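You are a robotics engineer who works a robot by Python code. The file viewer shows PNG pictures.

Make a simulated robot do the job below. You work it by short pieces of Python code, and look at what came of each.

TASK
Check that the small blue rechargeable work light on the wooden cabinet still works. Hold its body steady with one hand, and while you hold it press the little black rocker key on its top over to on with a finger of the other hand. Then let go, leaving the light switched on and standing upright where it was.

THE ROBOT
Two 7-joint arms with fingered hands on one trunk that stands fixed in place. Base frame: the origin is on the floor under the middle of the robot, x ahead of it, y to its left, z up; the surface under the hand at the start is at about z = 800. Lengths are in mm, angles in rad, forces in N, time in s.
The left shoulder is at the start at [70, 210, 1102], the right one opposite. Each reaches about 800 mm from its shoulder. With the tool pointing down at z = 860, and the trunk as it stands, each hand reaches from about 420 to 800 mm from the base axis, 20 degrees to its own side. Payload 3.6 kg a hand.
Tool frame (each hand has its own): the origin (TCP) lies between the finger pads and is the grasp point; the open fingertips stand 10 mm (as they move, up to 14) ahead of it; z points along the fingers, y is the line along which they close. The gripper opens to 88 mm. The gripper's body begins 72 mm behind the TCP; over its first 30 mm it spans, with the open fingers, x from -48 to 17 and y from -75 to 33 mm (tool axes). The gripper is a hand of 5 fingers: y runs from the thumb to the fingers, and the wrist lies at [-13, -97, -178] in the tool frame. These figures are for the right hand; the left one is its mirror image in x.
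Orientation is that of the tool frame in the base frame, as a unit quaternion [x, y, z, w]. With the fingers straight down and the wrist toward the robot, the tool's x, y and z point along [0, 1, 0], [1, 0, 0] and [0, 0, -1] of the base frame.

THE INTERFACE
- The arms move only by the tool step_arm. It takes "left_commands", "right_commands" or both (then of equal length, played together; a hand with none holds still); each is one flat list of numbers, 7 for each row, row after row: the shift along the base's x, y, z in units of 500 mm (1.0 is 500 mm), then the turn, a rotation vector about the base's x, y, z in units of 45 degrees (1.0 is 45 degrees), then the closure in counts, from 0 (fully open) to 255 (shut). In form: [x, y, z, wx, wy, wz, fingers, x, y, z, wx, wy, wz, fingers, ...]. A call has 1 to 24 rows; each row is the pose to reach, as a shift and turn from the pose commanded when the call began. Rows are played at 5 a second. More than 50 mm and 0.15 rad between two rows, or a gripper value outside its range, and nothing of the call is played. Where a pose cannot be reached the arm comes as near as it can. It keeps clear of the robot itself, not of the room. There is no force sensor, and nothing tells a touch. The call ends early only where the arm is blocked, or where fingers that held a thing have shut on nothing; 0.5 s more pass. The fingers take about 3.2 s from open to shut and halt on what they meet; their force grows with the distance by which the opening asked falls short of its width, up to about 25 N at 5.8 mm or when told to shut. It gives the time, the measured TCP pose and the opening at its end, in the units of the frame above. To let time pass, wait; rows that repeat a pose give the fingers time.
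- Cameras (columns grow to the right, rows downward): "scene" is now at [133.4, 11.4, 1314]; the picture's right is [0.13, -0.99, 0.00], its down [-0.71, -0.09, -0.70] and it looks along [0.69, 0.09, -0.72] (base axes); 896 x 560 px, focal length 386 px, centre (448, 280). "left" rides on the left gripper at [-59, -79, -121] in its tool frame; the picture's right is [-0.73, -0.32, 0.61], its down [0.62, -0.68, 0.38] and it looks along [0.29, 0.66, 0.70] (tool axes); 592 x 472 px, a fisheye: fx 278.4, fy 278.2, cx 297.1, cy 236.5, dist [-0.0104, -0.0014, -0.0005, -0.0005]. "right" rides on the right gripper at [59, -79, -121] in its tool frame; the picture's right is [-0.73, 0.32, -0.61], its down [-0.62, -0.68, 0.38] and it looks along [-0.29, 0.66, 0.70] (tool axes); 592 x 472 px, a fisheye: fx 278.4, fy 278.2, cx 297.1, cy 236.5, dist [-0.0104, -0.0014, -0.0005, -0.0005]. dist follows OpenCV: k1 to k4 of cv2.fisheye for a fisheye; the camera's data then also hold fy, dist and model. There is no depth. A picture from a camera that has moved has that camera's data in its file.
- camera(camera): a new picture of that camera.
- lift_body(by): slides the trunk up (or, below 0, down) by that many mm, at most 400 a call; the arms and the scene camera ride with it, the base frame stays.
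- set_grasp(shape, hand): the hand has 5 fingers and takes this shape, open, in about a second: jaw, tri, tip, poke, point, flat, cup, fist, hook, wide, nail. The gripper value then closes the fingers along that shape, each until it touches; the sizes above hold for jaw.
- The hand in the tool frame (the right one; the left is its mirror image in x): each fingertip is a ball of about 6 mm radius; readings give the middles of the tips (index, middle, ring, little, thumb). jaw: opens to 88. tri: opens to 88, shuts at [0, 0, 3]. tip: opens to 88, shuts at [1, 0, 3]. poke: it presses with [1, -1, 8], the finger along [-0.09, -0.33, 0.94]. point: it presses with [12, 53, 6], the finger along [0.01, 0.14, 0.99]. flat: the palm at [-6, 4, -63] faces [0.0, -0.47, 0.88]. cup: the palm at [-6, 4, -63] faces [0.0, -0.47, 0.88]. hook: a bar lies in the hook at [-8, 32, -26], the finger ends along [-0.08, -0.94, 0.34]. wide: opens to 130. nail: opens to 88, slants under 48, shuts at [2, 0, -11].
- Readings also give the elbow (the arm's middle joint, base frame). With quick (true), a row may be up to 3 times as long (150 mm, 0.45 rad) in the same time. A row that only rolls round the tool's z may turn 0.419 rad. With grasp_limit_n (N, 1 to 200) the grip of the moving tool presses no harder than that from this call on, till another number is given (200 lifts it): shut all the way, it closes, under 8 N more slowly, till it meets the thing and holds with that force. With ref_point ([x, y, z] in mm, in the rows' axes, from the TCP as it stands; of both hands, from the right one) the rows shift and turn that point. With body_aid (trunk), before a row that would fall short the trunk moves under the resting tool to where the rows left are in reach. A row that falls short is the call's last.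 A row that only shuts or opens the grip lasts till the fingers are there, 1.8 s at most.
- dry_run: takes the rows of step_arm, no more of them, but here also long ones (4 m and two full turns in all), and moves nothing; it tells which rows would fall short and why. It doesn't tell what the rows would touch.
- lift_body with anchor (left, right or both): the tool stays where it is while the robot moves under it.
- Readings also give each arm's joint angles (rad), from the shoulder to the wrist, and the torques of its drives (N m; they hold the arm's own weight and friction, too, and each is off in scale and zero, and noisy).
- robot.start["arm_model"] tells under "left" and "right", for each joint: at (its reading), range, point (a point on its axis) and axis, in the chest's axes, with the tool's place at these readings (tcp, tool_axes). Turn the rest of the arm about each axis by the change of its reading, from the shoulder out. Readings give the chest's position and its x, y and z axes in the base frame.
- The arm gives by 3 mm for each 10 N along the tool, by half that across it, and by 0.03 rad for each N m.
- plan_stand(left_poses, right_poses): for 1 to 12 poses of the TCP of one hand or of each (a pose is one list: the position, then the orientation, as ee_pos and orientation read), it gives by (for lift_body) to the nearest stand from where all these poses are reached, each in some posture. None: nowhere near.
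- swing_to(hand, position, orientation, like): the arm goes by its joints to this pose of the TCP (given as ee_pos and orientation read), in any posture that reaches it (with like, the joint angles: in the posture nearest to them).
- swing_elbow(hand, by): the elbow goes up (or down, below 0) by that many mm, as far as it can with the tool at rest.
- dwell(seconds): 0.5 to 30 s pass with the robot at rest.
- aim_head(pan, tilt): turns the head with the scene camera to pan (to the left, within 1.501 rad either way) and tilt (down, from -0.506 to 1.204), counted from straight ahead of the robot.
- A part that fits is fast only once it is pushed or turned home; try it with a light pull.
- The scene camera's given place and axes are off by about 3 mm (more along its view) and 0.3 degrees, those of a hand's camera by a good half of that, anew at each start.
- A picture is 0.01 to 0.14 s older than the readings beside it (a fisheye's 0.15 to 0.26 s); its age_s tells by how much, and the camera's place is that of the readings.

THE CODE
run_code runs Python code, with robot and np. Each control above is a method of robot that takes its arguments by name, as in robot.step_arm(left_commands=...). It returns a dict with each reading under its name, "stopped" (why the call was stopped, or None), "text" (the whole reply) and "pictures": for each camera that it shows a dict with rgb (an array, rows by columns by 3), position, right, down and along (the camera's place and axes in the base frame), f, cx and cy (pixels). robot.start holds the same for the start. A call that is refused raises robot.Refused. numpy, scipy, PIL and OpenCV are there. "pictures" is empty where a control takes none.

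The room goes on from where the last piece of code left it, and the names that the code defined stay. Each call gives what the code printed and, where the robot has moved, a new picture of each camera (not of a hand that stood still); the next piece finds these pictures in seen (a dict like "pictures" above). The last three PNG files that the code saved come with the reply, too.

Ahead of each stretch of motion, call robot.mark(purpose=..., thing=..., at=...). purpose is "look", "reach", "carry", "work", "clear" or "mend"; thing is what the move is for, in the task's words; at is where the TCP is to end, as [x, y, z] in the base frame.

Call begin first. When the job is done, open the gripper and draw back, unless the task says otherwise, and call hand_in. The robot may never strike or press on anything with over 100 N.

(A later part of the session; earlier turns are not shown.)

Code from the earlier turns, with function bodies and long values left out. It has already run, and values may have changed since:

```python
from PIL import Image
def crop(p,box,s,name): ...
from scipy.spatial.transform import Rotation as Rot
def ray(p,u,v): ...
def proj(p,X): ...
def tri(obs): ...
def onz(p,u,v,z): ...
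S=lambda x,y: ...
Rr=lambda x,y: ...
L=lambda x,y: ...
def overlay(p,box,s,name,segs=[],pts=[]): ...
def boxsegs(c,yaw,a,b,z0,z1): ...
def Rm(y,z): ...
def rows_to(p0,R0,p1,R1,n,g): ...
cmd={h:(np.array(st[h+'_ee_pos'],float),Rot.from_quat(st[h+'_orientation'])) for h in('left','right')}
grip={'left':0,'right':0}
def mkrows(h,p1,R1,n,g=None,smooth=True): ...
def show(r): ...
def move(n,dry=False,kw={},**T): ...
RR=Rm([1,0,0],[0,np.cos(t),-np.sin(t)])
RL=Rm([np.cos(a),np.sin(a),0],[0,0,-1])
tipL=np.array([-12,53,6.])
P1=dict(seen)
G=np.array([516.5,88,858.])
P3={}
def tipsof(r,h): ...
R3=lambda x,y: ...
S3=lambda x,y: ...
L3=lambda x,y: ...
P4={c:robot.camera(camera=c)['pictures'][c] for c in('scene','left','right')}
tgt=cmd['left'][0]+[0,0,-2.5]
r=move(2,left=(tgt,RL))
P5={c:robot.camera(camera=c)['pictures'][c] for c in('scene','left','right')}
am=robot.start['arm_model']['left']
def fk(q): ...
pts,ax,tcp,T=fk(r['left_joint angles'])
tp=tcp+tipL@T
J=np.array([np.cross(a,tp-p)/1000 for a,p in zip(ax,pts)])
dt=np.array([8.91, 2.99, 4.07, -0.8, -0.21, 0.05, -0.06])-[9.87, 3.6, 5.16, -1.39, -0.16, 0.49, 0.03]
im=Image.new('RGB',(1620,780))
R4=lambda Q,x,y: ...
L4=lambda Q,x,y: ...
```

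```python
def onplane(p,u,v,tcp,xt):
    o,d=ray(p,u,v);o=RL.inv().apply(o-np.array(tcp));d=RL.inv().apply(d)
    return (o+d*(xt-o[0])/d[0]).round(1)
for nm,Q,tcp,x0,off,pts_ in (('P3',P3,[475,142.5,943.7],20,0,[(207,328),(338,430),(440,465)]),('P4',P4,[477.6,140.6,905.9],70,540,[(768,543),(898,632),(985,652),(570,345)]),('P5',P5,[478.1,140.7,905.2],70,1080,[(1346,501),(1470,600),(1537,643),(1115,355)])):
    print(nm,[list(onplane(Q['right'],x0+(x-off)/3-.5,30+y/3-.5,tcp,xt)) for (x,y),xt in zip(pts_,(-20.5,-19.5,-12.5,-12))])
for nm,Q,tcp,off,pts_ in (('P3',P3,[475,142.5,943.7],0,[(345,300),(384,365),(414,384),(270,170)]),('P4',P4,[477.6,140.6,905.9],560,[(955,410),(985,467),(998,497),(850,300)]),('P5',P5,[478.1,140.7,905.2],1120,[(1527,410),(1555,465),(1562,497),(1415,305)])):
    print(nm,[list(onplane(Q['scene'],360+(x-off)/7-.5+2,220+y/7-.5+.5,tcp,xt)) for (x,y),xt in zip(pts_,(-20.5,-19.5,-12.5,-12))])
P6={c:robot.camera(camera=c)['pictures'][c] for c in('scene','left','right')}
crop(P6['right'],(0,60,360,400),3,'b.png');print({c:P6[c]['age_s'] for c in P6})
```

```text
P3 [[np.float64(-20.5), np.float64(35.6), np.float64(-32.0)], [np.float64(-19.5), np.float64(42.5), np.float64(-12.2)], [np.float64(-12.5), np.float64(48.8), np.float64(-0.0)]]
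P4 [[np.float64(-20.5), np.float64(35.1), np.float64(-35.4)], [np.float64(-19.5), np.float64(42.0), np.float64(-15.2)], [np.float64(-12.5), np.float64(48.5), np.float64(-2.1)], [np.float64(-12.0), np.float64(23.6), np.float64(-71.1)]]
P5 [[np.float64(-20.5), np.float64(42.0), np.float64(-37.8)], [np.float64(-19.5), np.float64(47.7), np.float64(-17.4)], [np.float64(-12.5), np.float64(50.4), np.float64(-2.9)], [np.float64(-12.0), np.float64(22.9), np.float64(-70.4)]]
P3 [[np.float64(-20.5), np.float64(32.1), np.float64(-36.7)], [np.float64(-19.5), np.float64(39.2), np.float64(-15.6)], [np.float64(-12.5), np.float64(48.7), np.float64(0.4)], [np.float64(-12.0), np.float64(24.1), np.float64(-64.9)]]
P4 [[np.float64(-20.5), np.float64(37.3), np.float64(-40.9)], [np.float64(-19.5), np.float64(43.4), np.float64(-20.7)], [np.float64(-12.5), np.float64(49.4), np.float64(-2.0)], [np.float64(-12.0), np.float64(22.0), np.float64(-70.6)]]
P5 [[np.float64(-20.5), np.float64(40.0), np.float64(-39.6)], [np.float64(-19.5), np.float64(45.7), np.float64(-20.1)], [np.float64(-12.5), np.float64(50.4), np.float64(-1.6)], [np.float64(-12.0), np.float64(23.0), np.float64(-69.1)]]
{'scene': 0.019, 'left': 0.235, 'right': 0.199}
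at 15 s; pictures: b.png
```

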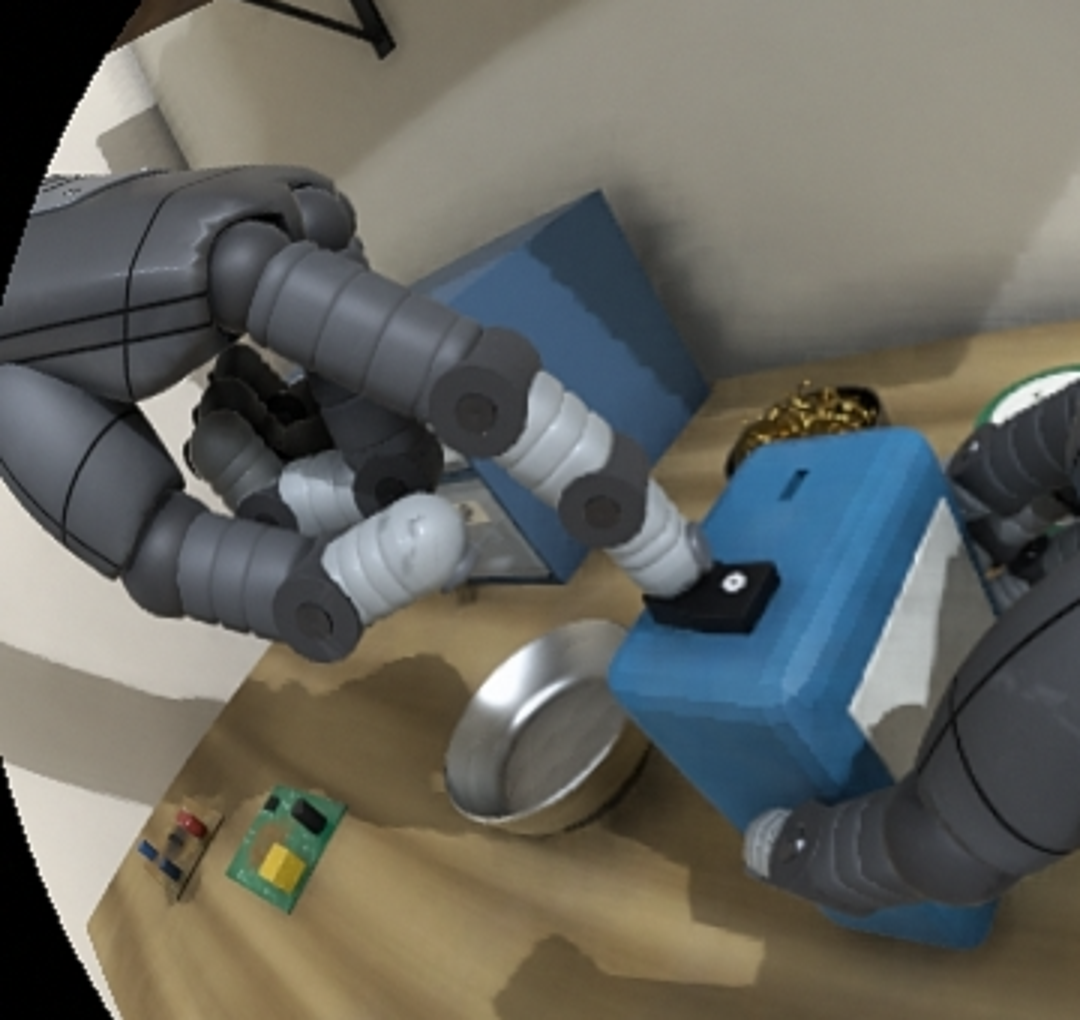

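```python
d=np.array([-1.0,3.5,-2.5]);tgt=cmd['left'][0]+d
robot.mark(purpose="work",thing="black rocker key on the work light",at=[float(x) for x in tgt])
rows=[]
for f,g in zip([.5,.9,1],[.2,.6,1]): rows+=[d[0]*f/500,d[1]*f/500,d[2]*g/500,0,0,0,0]
r=robot.step_arm(left_commands=[float(x) for x in rows]);cmd['left']=(tgt,RL);show(r)
P6={c:robot.camera(camera=c)['pictures'][c] for c in('scene','left','right')}
crop(P6['right'],(170,180,350,340),6,'a.png')
crop(P6['scene'],(390,255,480,350),10,'b.png')
crop(P6['left'],(255,170,365,270),9,'c.png')
```

```text
stopped None
time 16.6
left_ee_pos [476.8, 143.7, 903.9]
left_orientation [0.94, 0.342, -0.001, 0.007]
left_fingertips [[-11.9, 52.7, -0.1], [8.5, -6.0, -48.8], [21.4, -9.1, -51.8], [30.4, -8.0, -56.1], [-15.0, 26.1, -23.1]]
left_joint angles [-0.871, 2.334, 0.62, 2.082, 1.667, -0.365, 0.23]
left_joint torques [8.02, 3.51, 3.54, -0.5, -0.11, -0.35, -0.08]
left_elbow [256.5, 420.7, 1230.0]
right_ee_pos [515.0, 85.2, 858.6]
right_orientation [0.606, 0.605, 0.365, -0.365]
right_grip_width 61.5
right_fingertips [[4.7, 45.9, 3.6], [-8.9, 36.9, 2.9], [-22.9, 37.6, 1.4], [-35.6, 37.6, -10.5], [-0.8, -33.3, 1.9]]
right_joint angles [0.955, 0.545, -1.377, 1.84, 0.284, -0.532, 2.084]
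right_joint torques [10.33, 0.11, 4.5, 4.11, -0.23, 0.54, -0.13]
right_elbow [297.2, -347.2, 945.6]
at 17 s; pictures: scene, left, a.png, b.png, c.png
```

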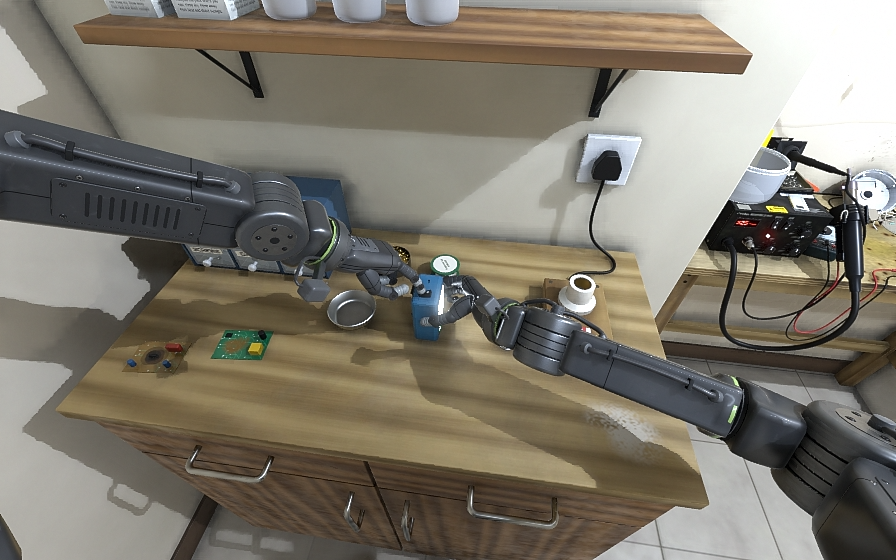

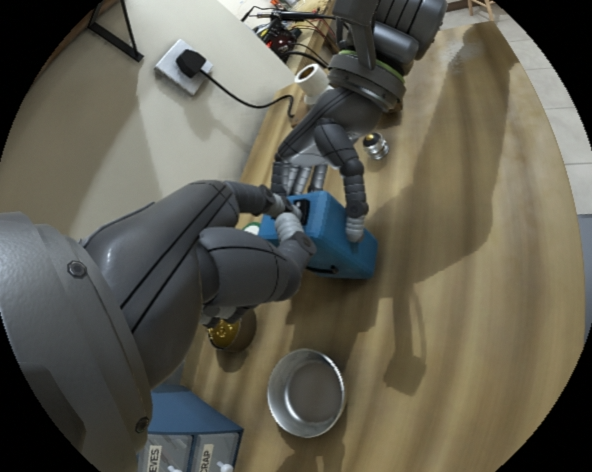

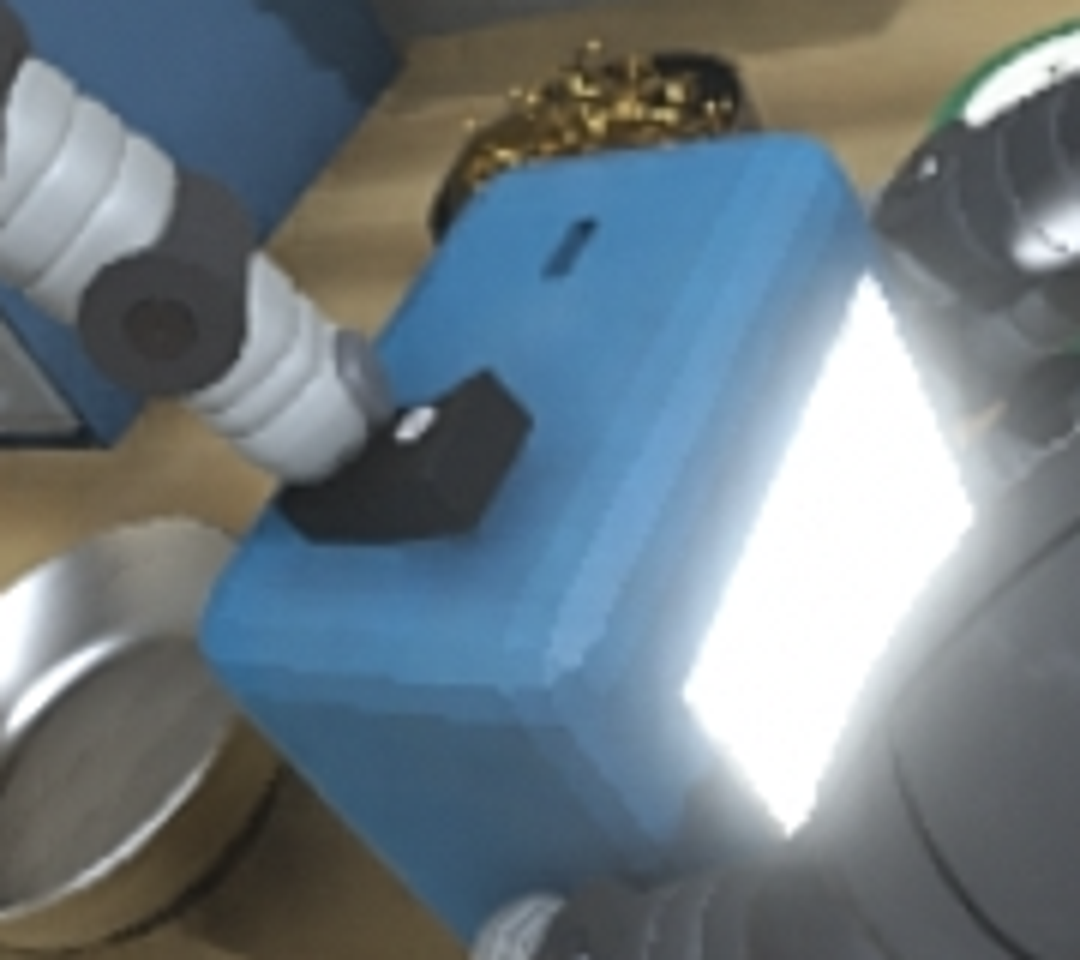

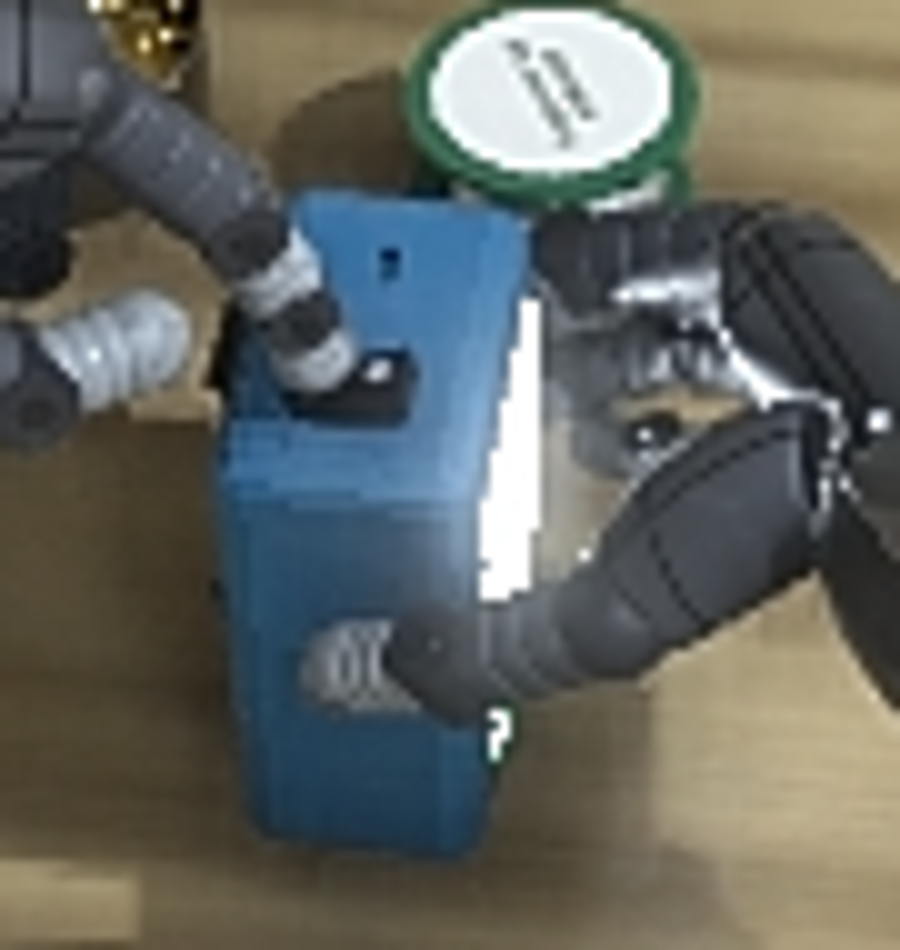

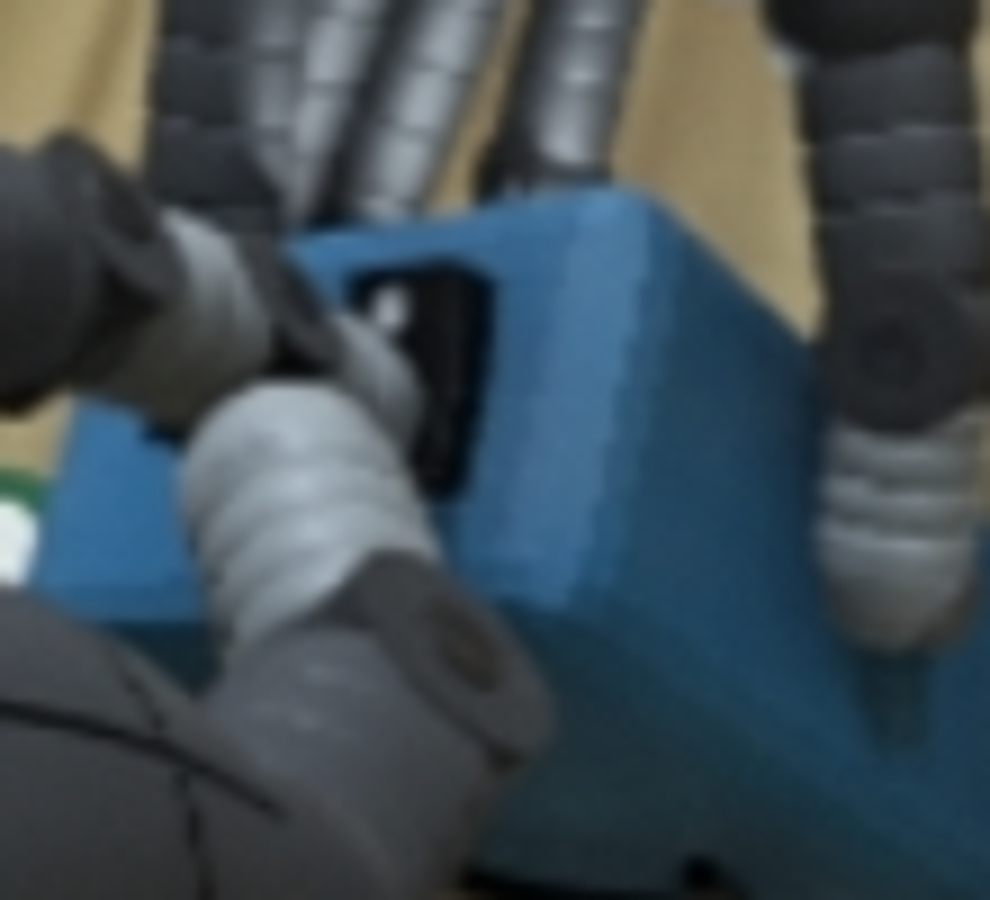

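```python
d=np.array([-35,80,100.]);tgt=cmd['left'][0]+d
robot.mark(purpose="clear",thing="black rocker key on the work light",at=[float(x) for x in tgt])
rows=[]
for f,g in zip([0,.03,.17,.42,.7,.92,1],[.06,.2,.4,.62,.82,.95,1]): rows+=[d[0]*f/500,d[1]*f/500,d[2]*g/500,0,0,0,0]
r=robot.step_arm(left_commands=[float(x) for x in rows]);cmd['left']=(tgt,RL);show(r)
crop(robot.camera(camera='right')['pictures']['right'],(170,180,370,390),4,'a.png')
```

```text
stopped None
time 18.5
left_ee_pos [440.3, 223.7, 1001.6]
left_orientation [0.94, 0.341, -0.002, 0.0]
left_fingertips [[-10.7, 52.0, -0.2], [8.5, -6.0, -48.8], [21.4, -9.1, -51.8], [30.4, -8.0, -56.1], [-15.0, 26.1, -23.1]]
left_joint angles [-0.553, 1.95, 0.67, 2.138, 1.97, -0.826, -0.14]
left_joint torques [7.81, 7.01, 6.21, -1.5, 0.04, 0.39, -0.03]
left_elbow [158.6, 491.5, 1199.3]
right_ee_pos [515.4, 85.3, 858.5]
right_orientation [0.606, 0.605, 0.365, -0.365]
right_grip_width 61.5
right_fingertips [[4.7, 45.9, 3.6], [-8.9, 36.9, 2.9], [-23.1, 36.3, 0.9], [-35.6, 37.6, -10.5], [-0.8, -33.3, 1.9]]
right_joint angles [0.955, 0.545, -1.377, 1.841, 0.284, -0.532, 2.082]
right_joint torques [9.95, 0.26, 4.8, 4.12, -0.27, 0.27, -0.1]
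right_elbow [296.3, -342.3, 948.8]
at 18 s; pictures: scene, left, a.png
```

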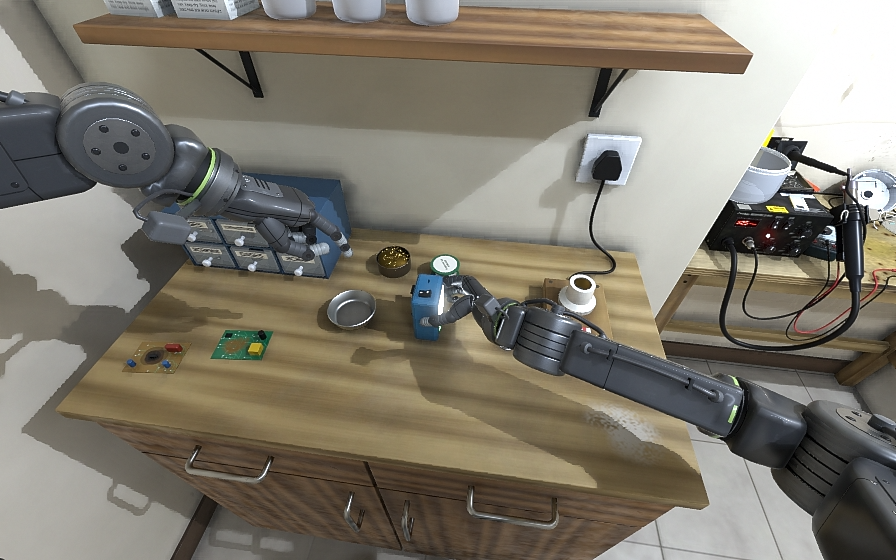

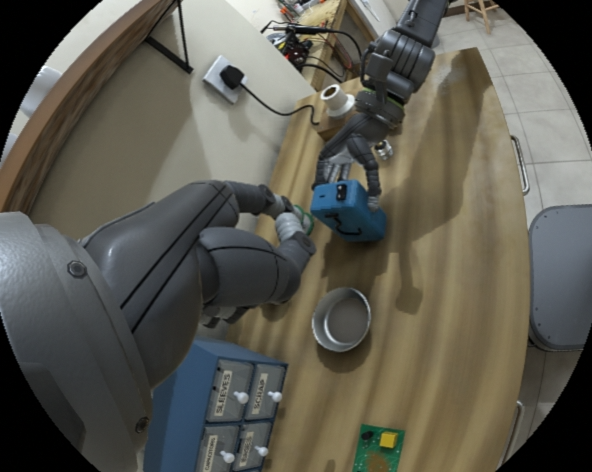

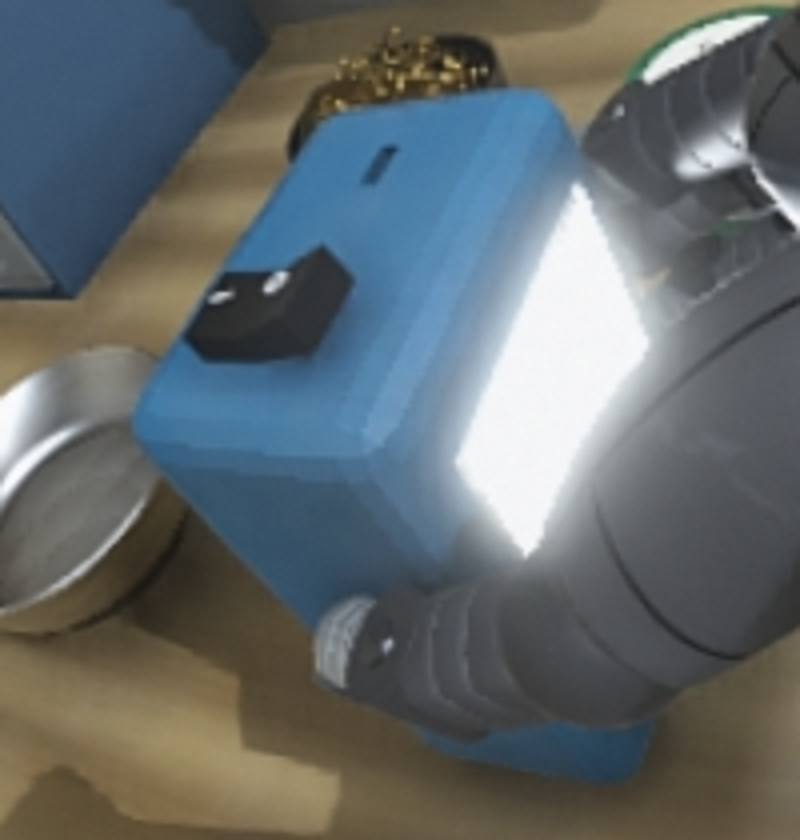

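```python
tgt=G+np.array([0,-130,95.])
robot.mark(purpose="clear",thing="body of the blue work light",at=[float(x) for x in tgt])
grip['right']=0
rows=[0.]*7+mkrows('right',tgt,RR,8)
r=robot.step_arm(right_commands=rows);cmd['right']=(tgt,RR);show(r)
Q=robot.camera(camera='scene')['pictures']['scene']
im=Image.new('RGB',(1400,800))
for i,q in enumerate((P1['scene'],Q)): im.paste(Image.fromarray(q['rgb']).crop((395,265,465,345)).resize((700,800),Image.BICUBIC),(700*i,0))
im.save('a.png')
```

```text
stopped None
time 21.8
left_ee_pos [440.5, 223.3, 1001.6]
left_orientation [0.94, 0.341, -0.002, 0.0]
left_fingertips [[-10.7, 52.0, -0.2], [8.5, -6.0, -48.8], [21.4, -9.1, -51.8], [30.4, -8.0, -56.1], [-15.0, 26.1, -23.1]]
left_joint angles [-0.553, 1.953, 0.672, 2.136, 1.974, -0.827, -0.14]
left_joint torques [7.76, 6.99, 6.07, -1.32, -0.05, 0.45, 0.02]
left_elbow [158.3, 486.4, 1198.1]
right_ee_pos [516.9, -42.8, 952.2]
right_orientation [0.606, 0.605, 0.365, -0.364]
right_grip_width 80.8
right_fingertips [[5.0, 48.4, 2.1], [-9.1, 50.1, 4.0], [-23.8, 50.8, 0.8], [-36.7, 48.4, -16.3], [0.0, -50.0, 0.7]]
right_joint angles [1.297, 0.983, -1.501, 2.07, 0.768, -0.384, 1.904]
right_joint torques [9.57, 2.1, 5.7, 2.03, -0.14, 0.58, -0.05]
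right_elbow [256.8, -452.8, 1051.2]
at 22 s; pictures: scene, right, a.png
```

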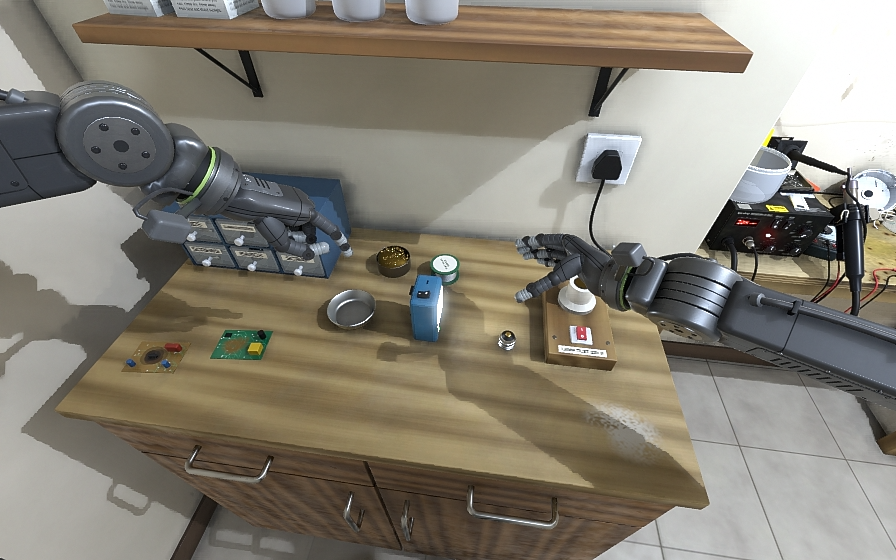

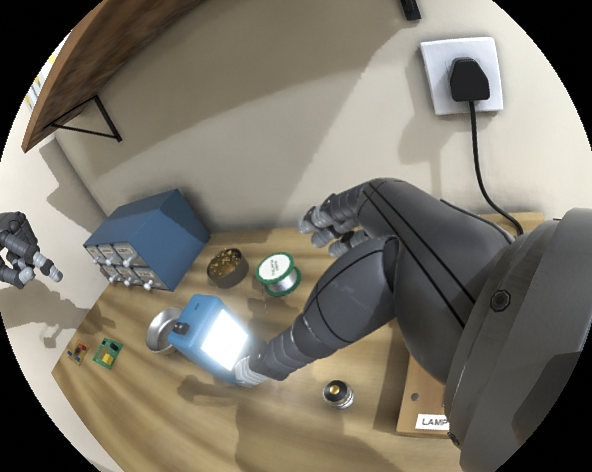

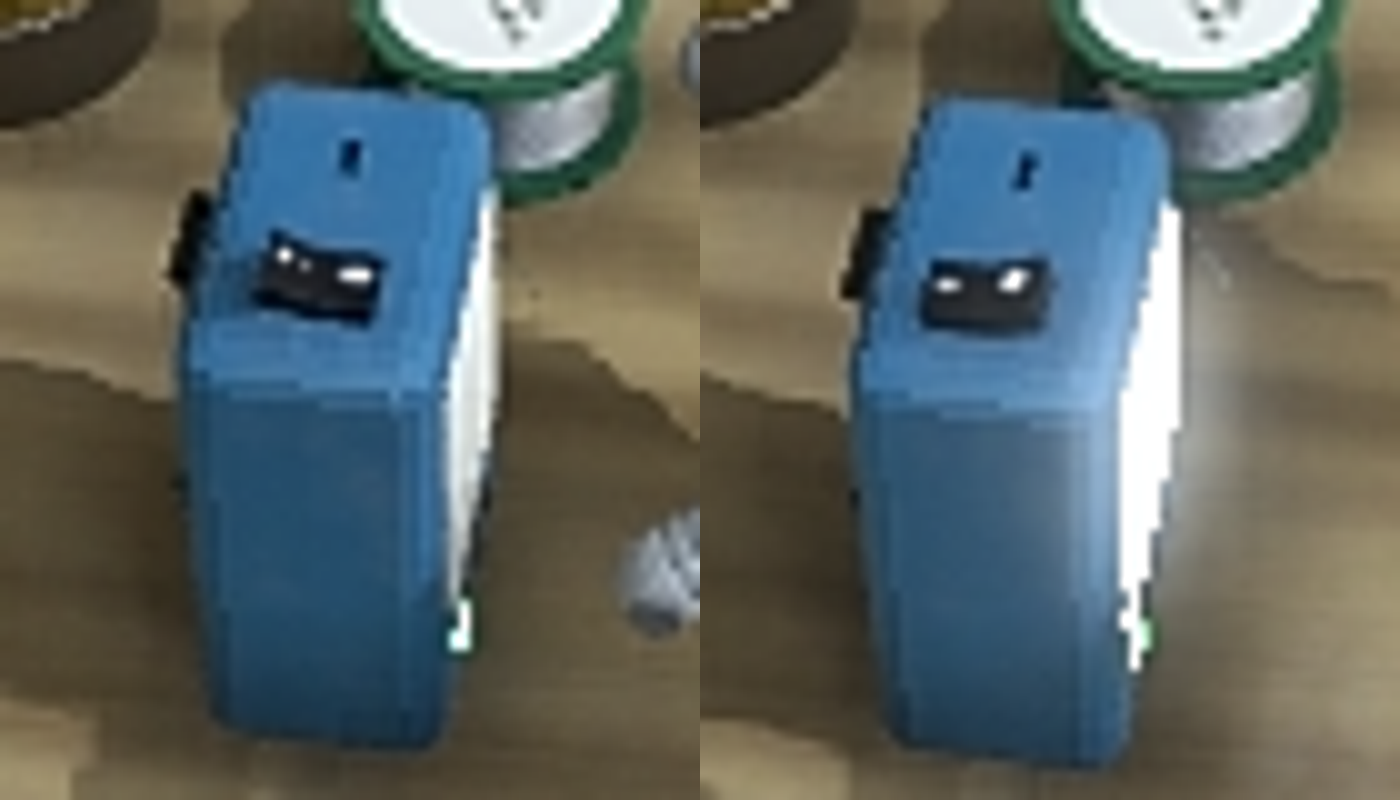

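Request:
hand_in()

```text
Handed in.
```

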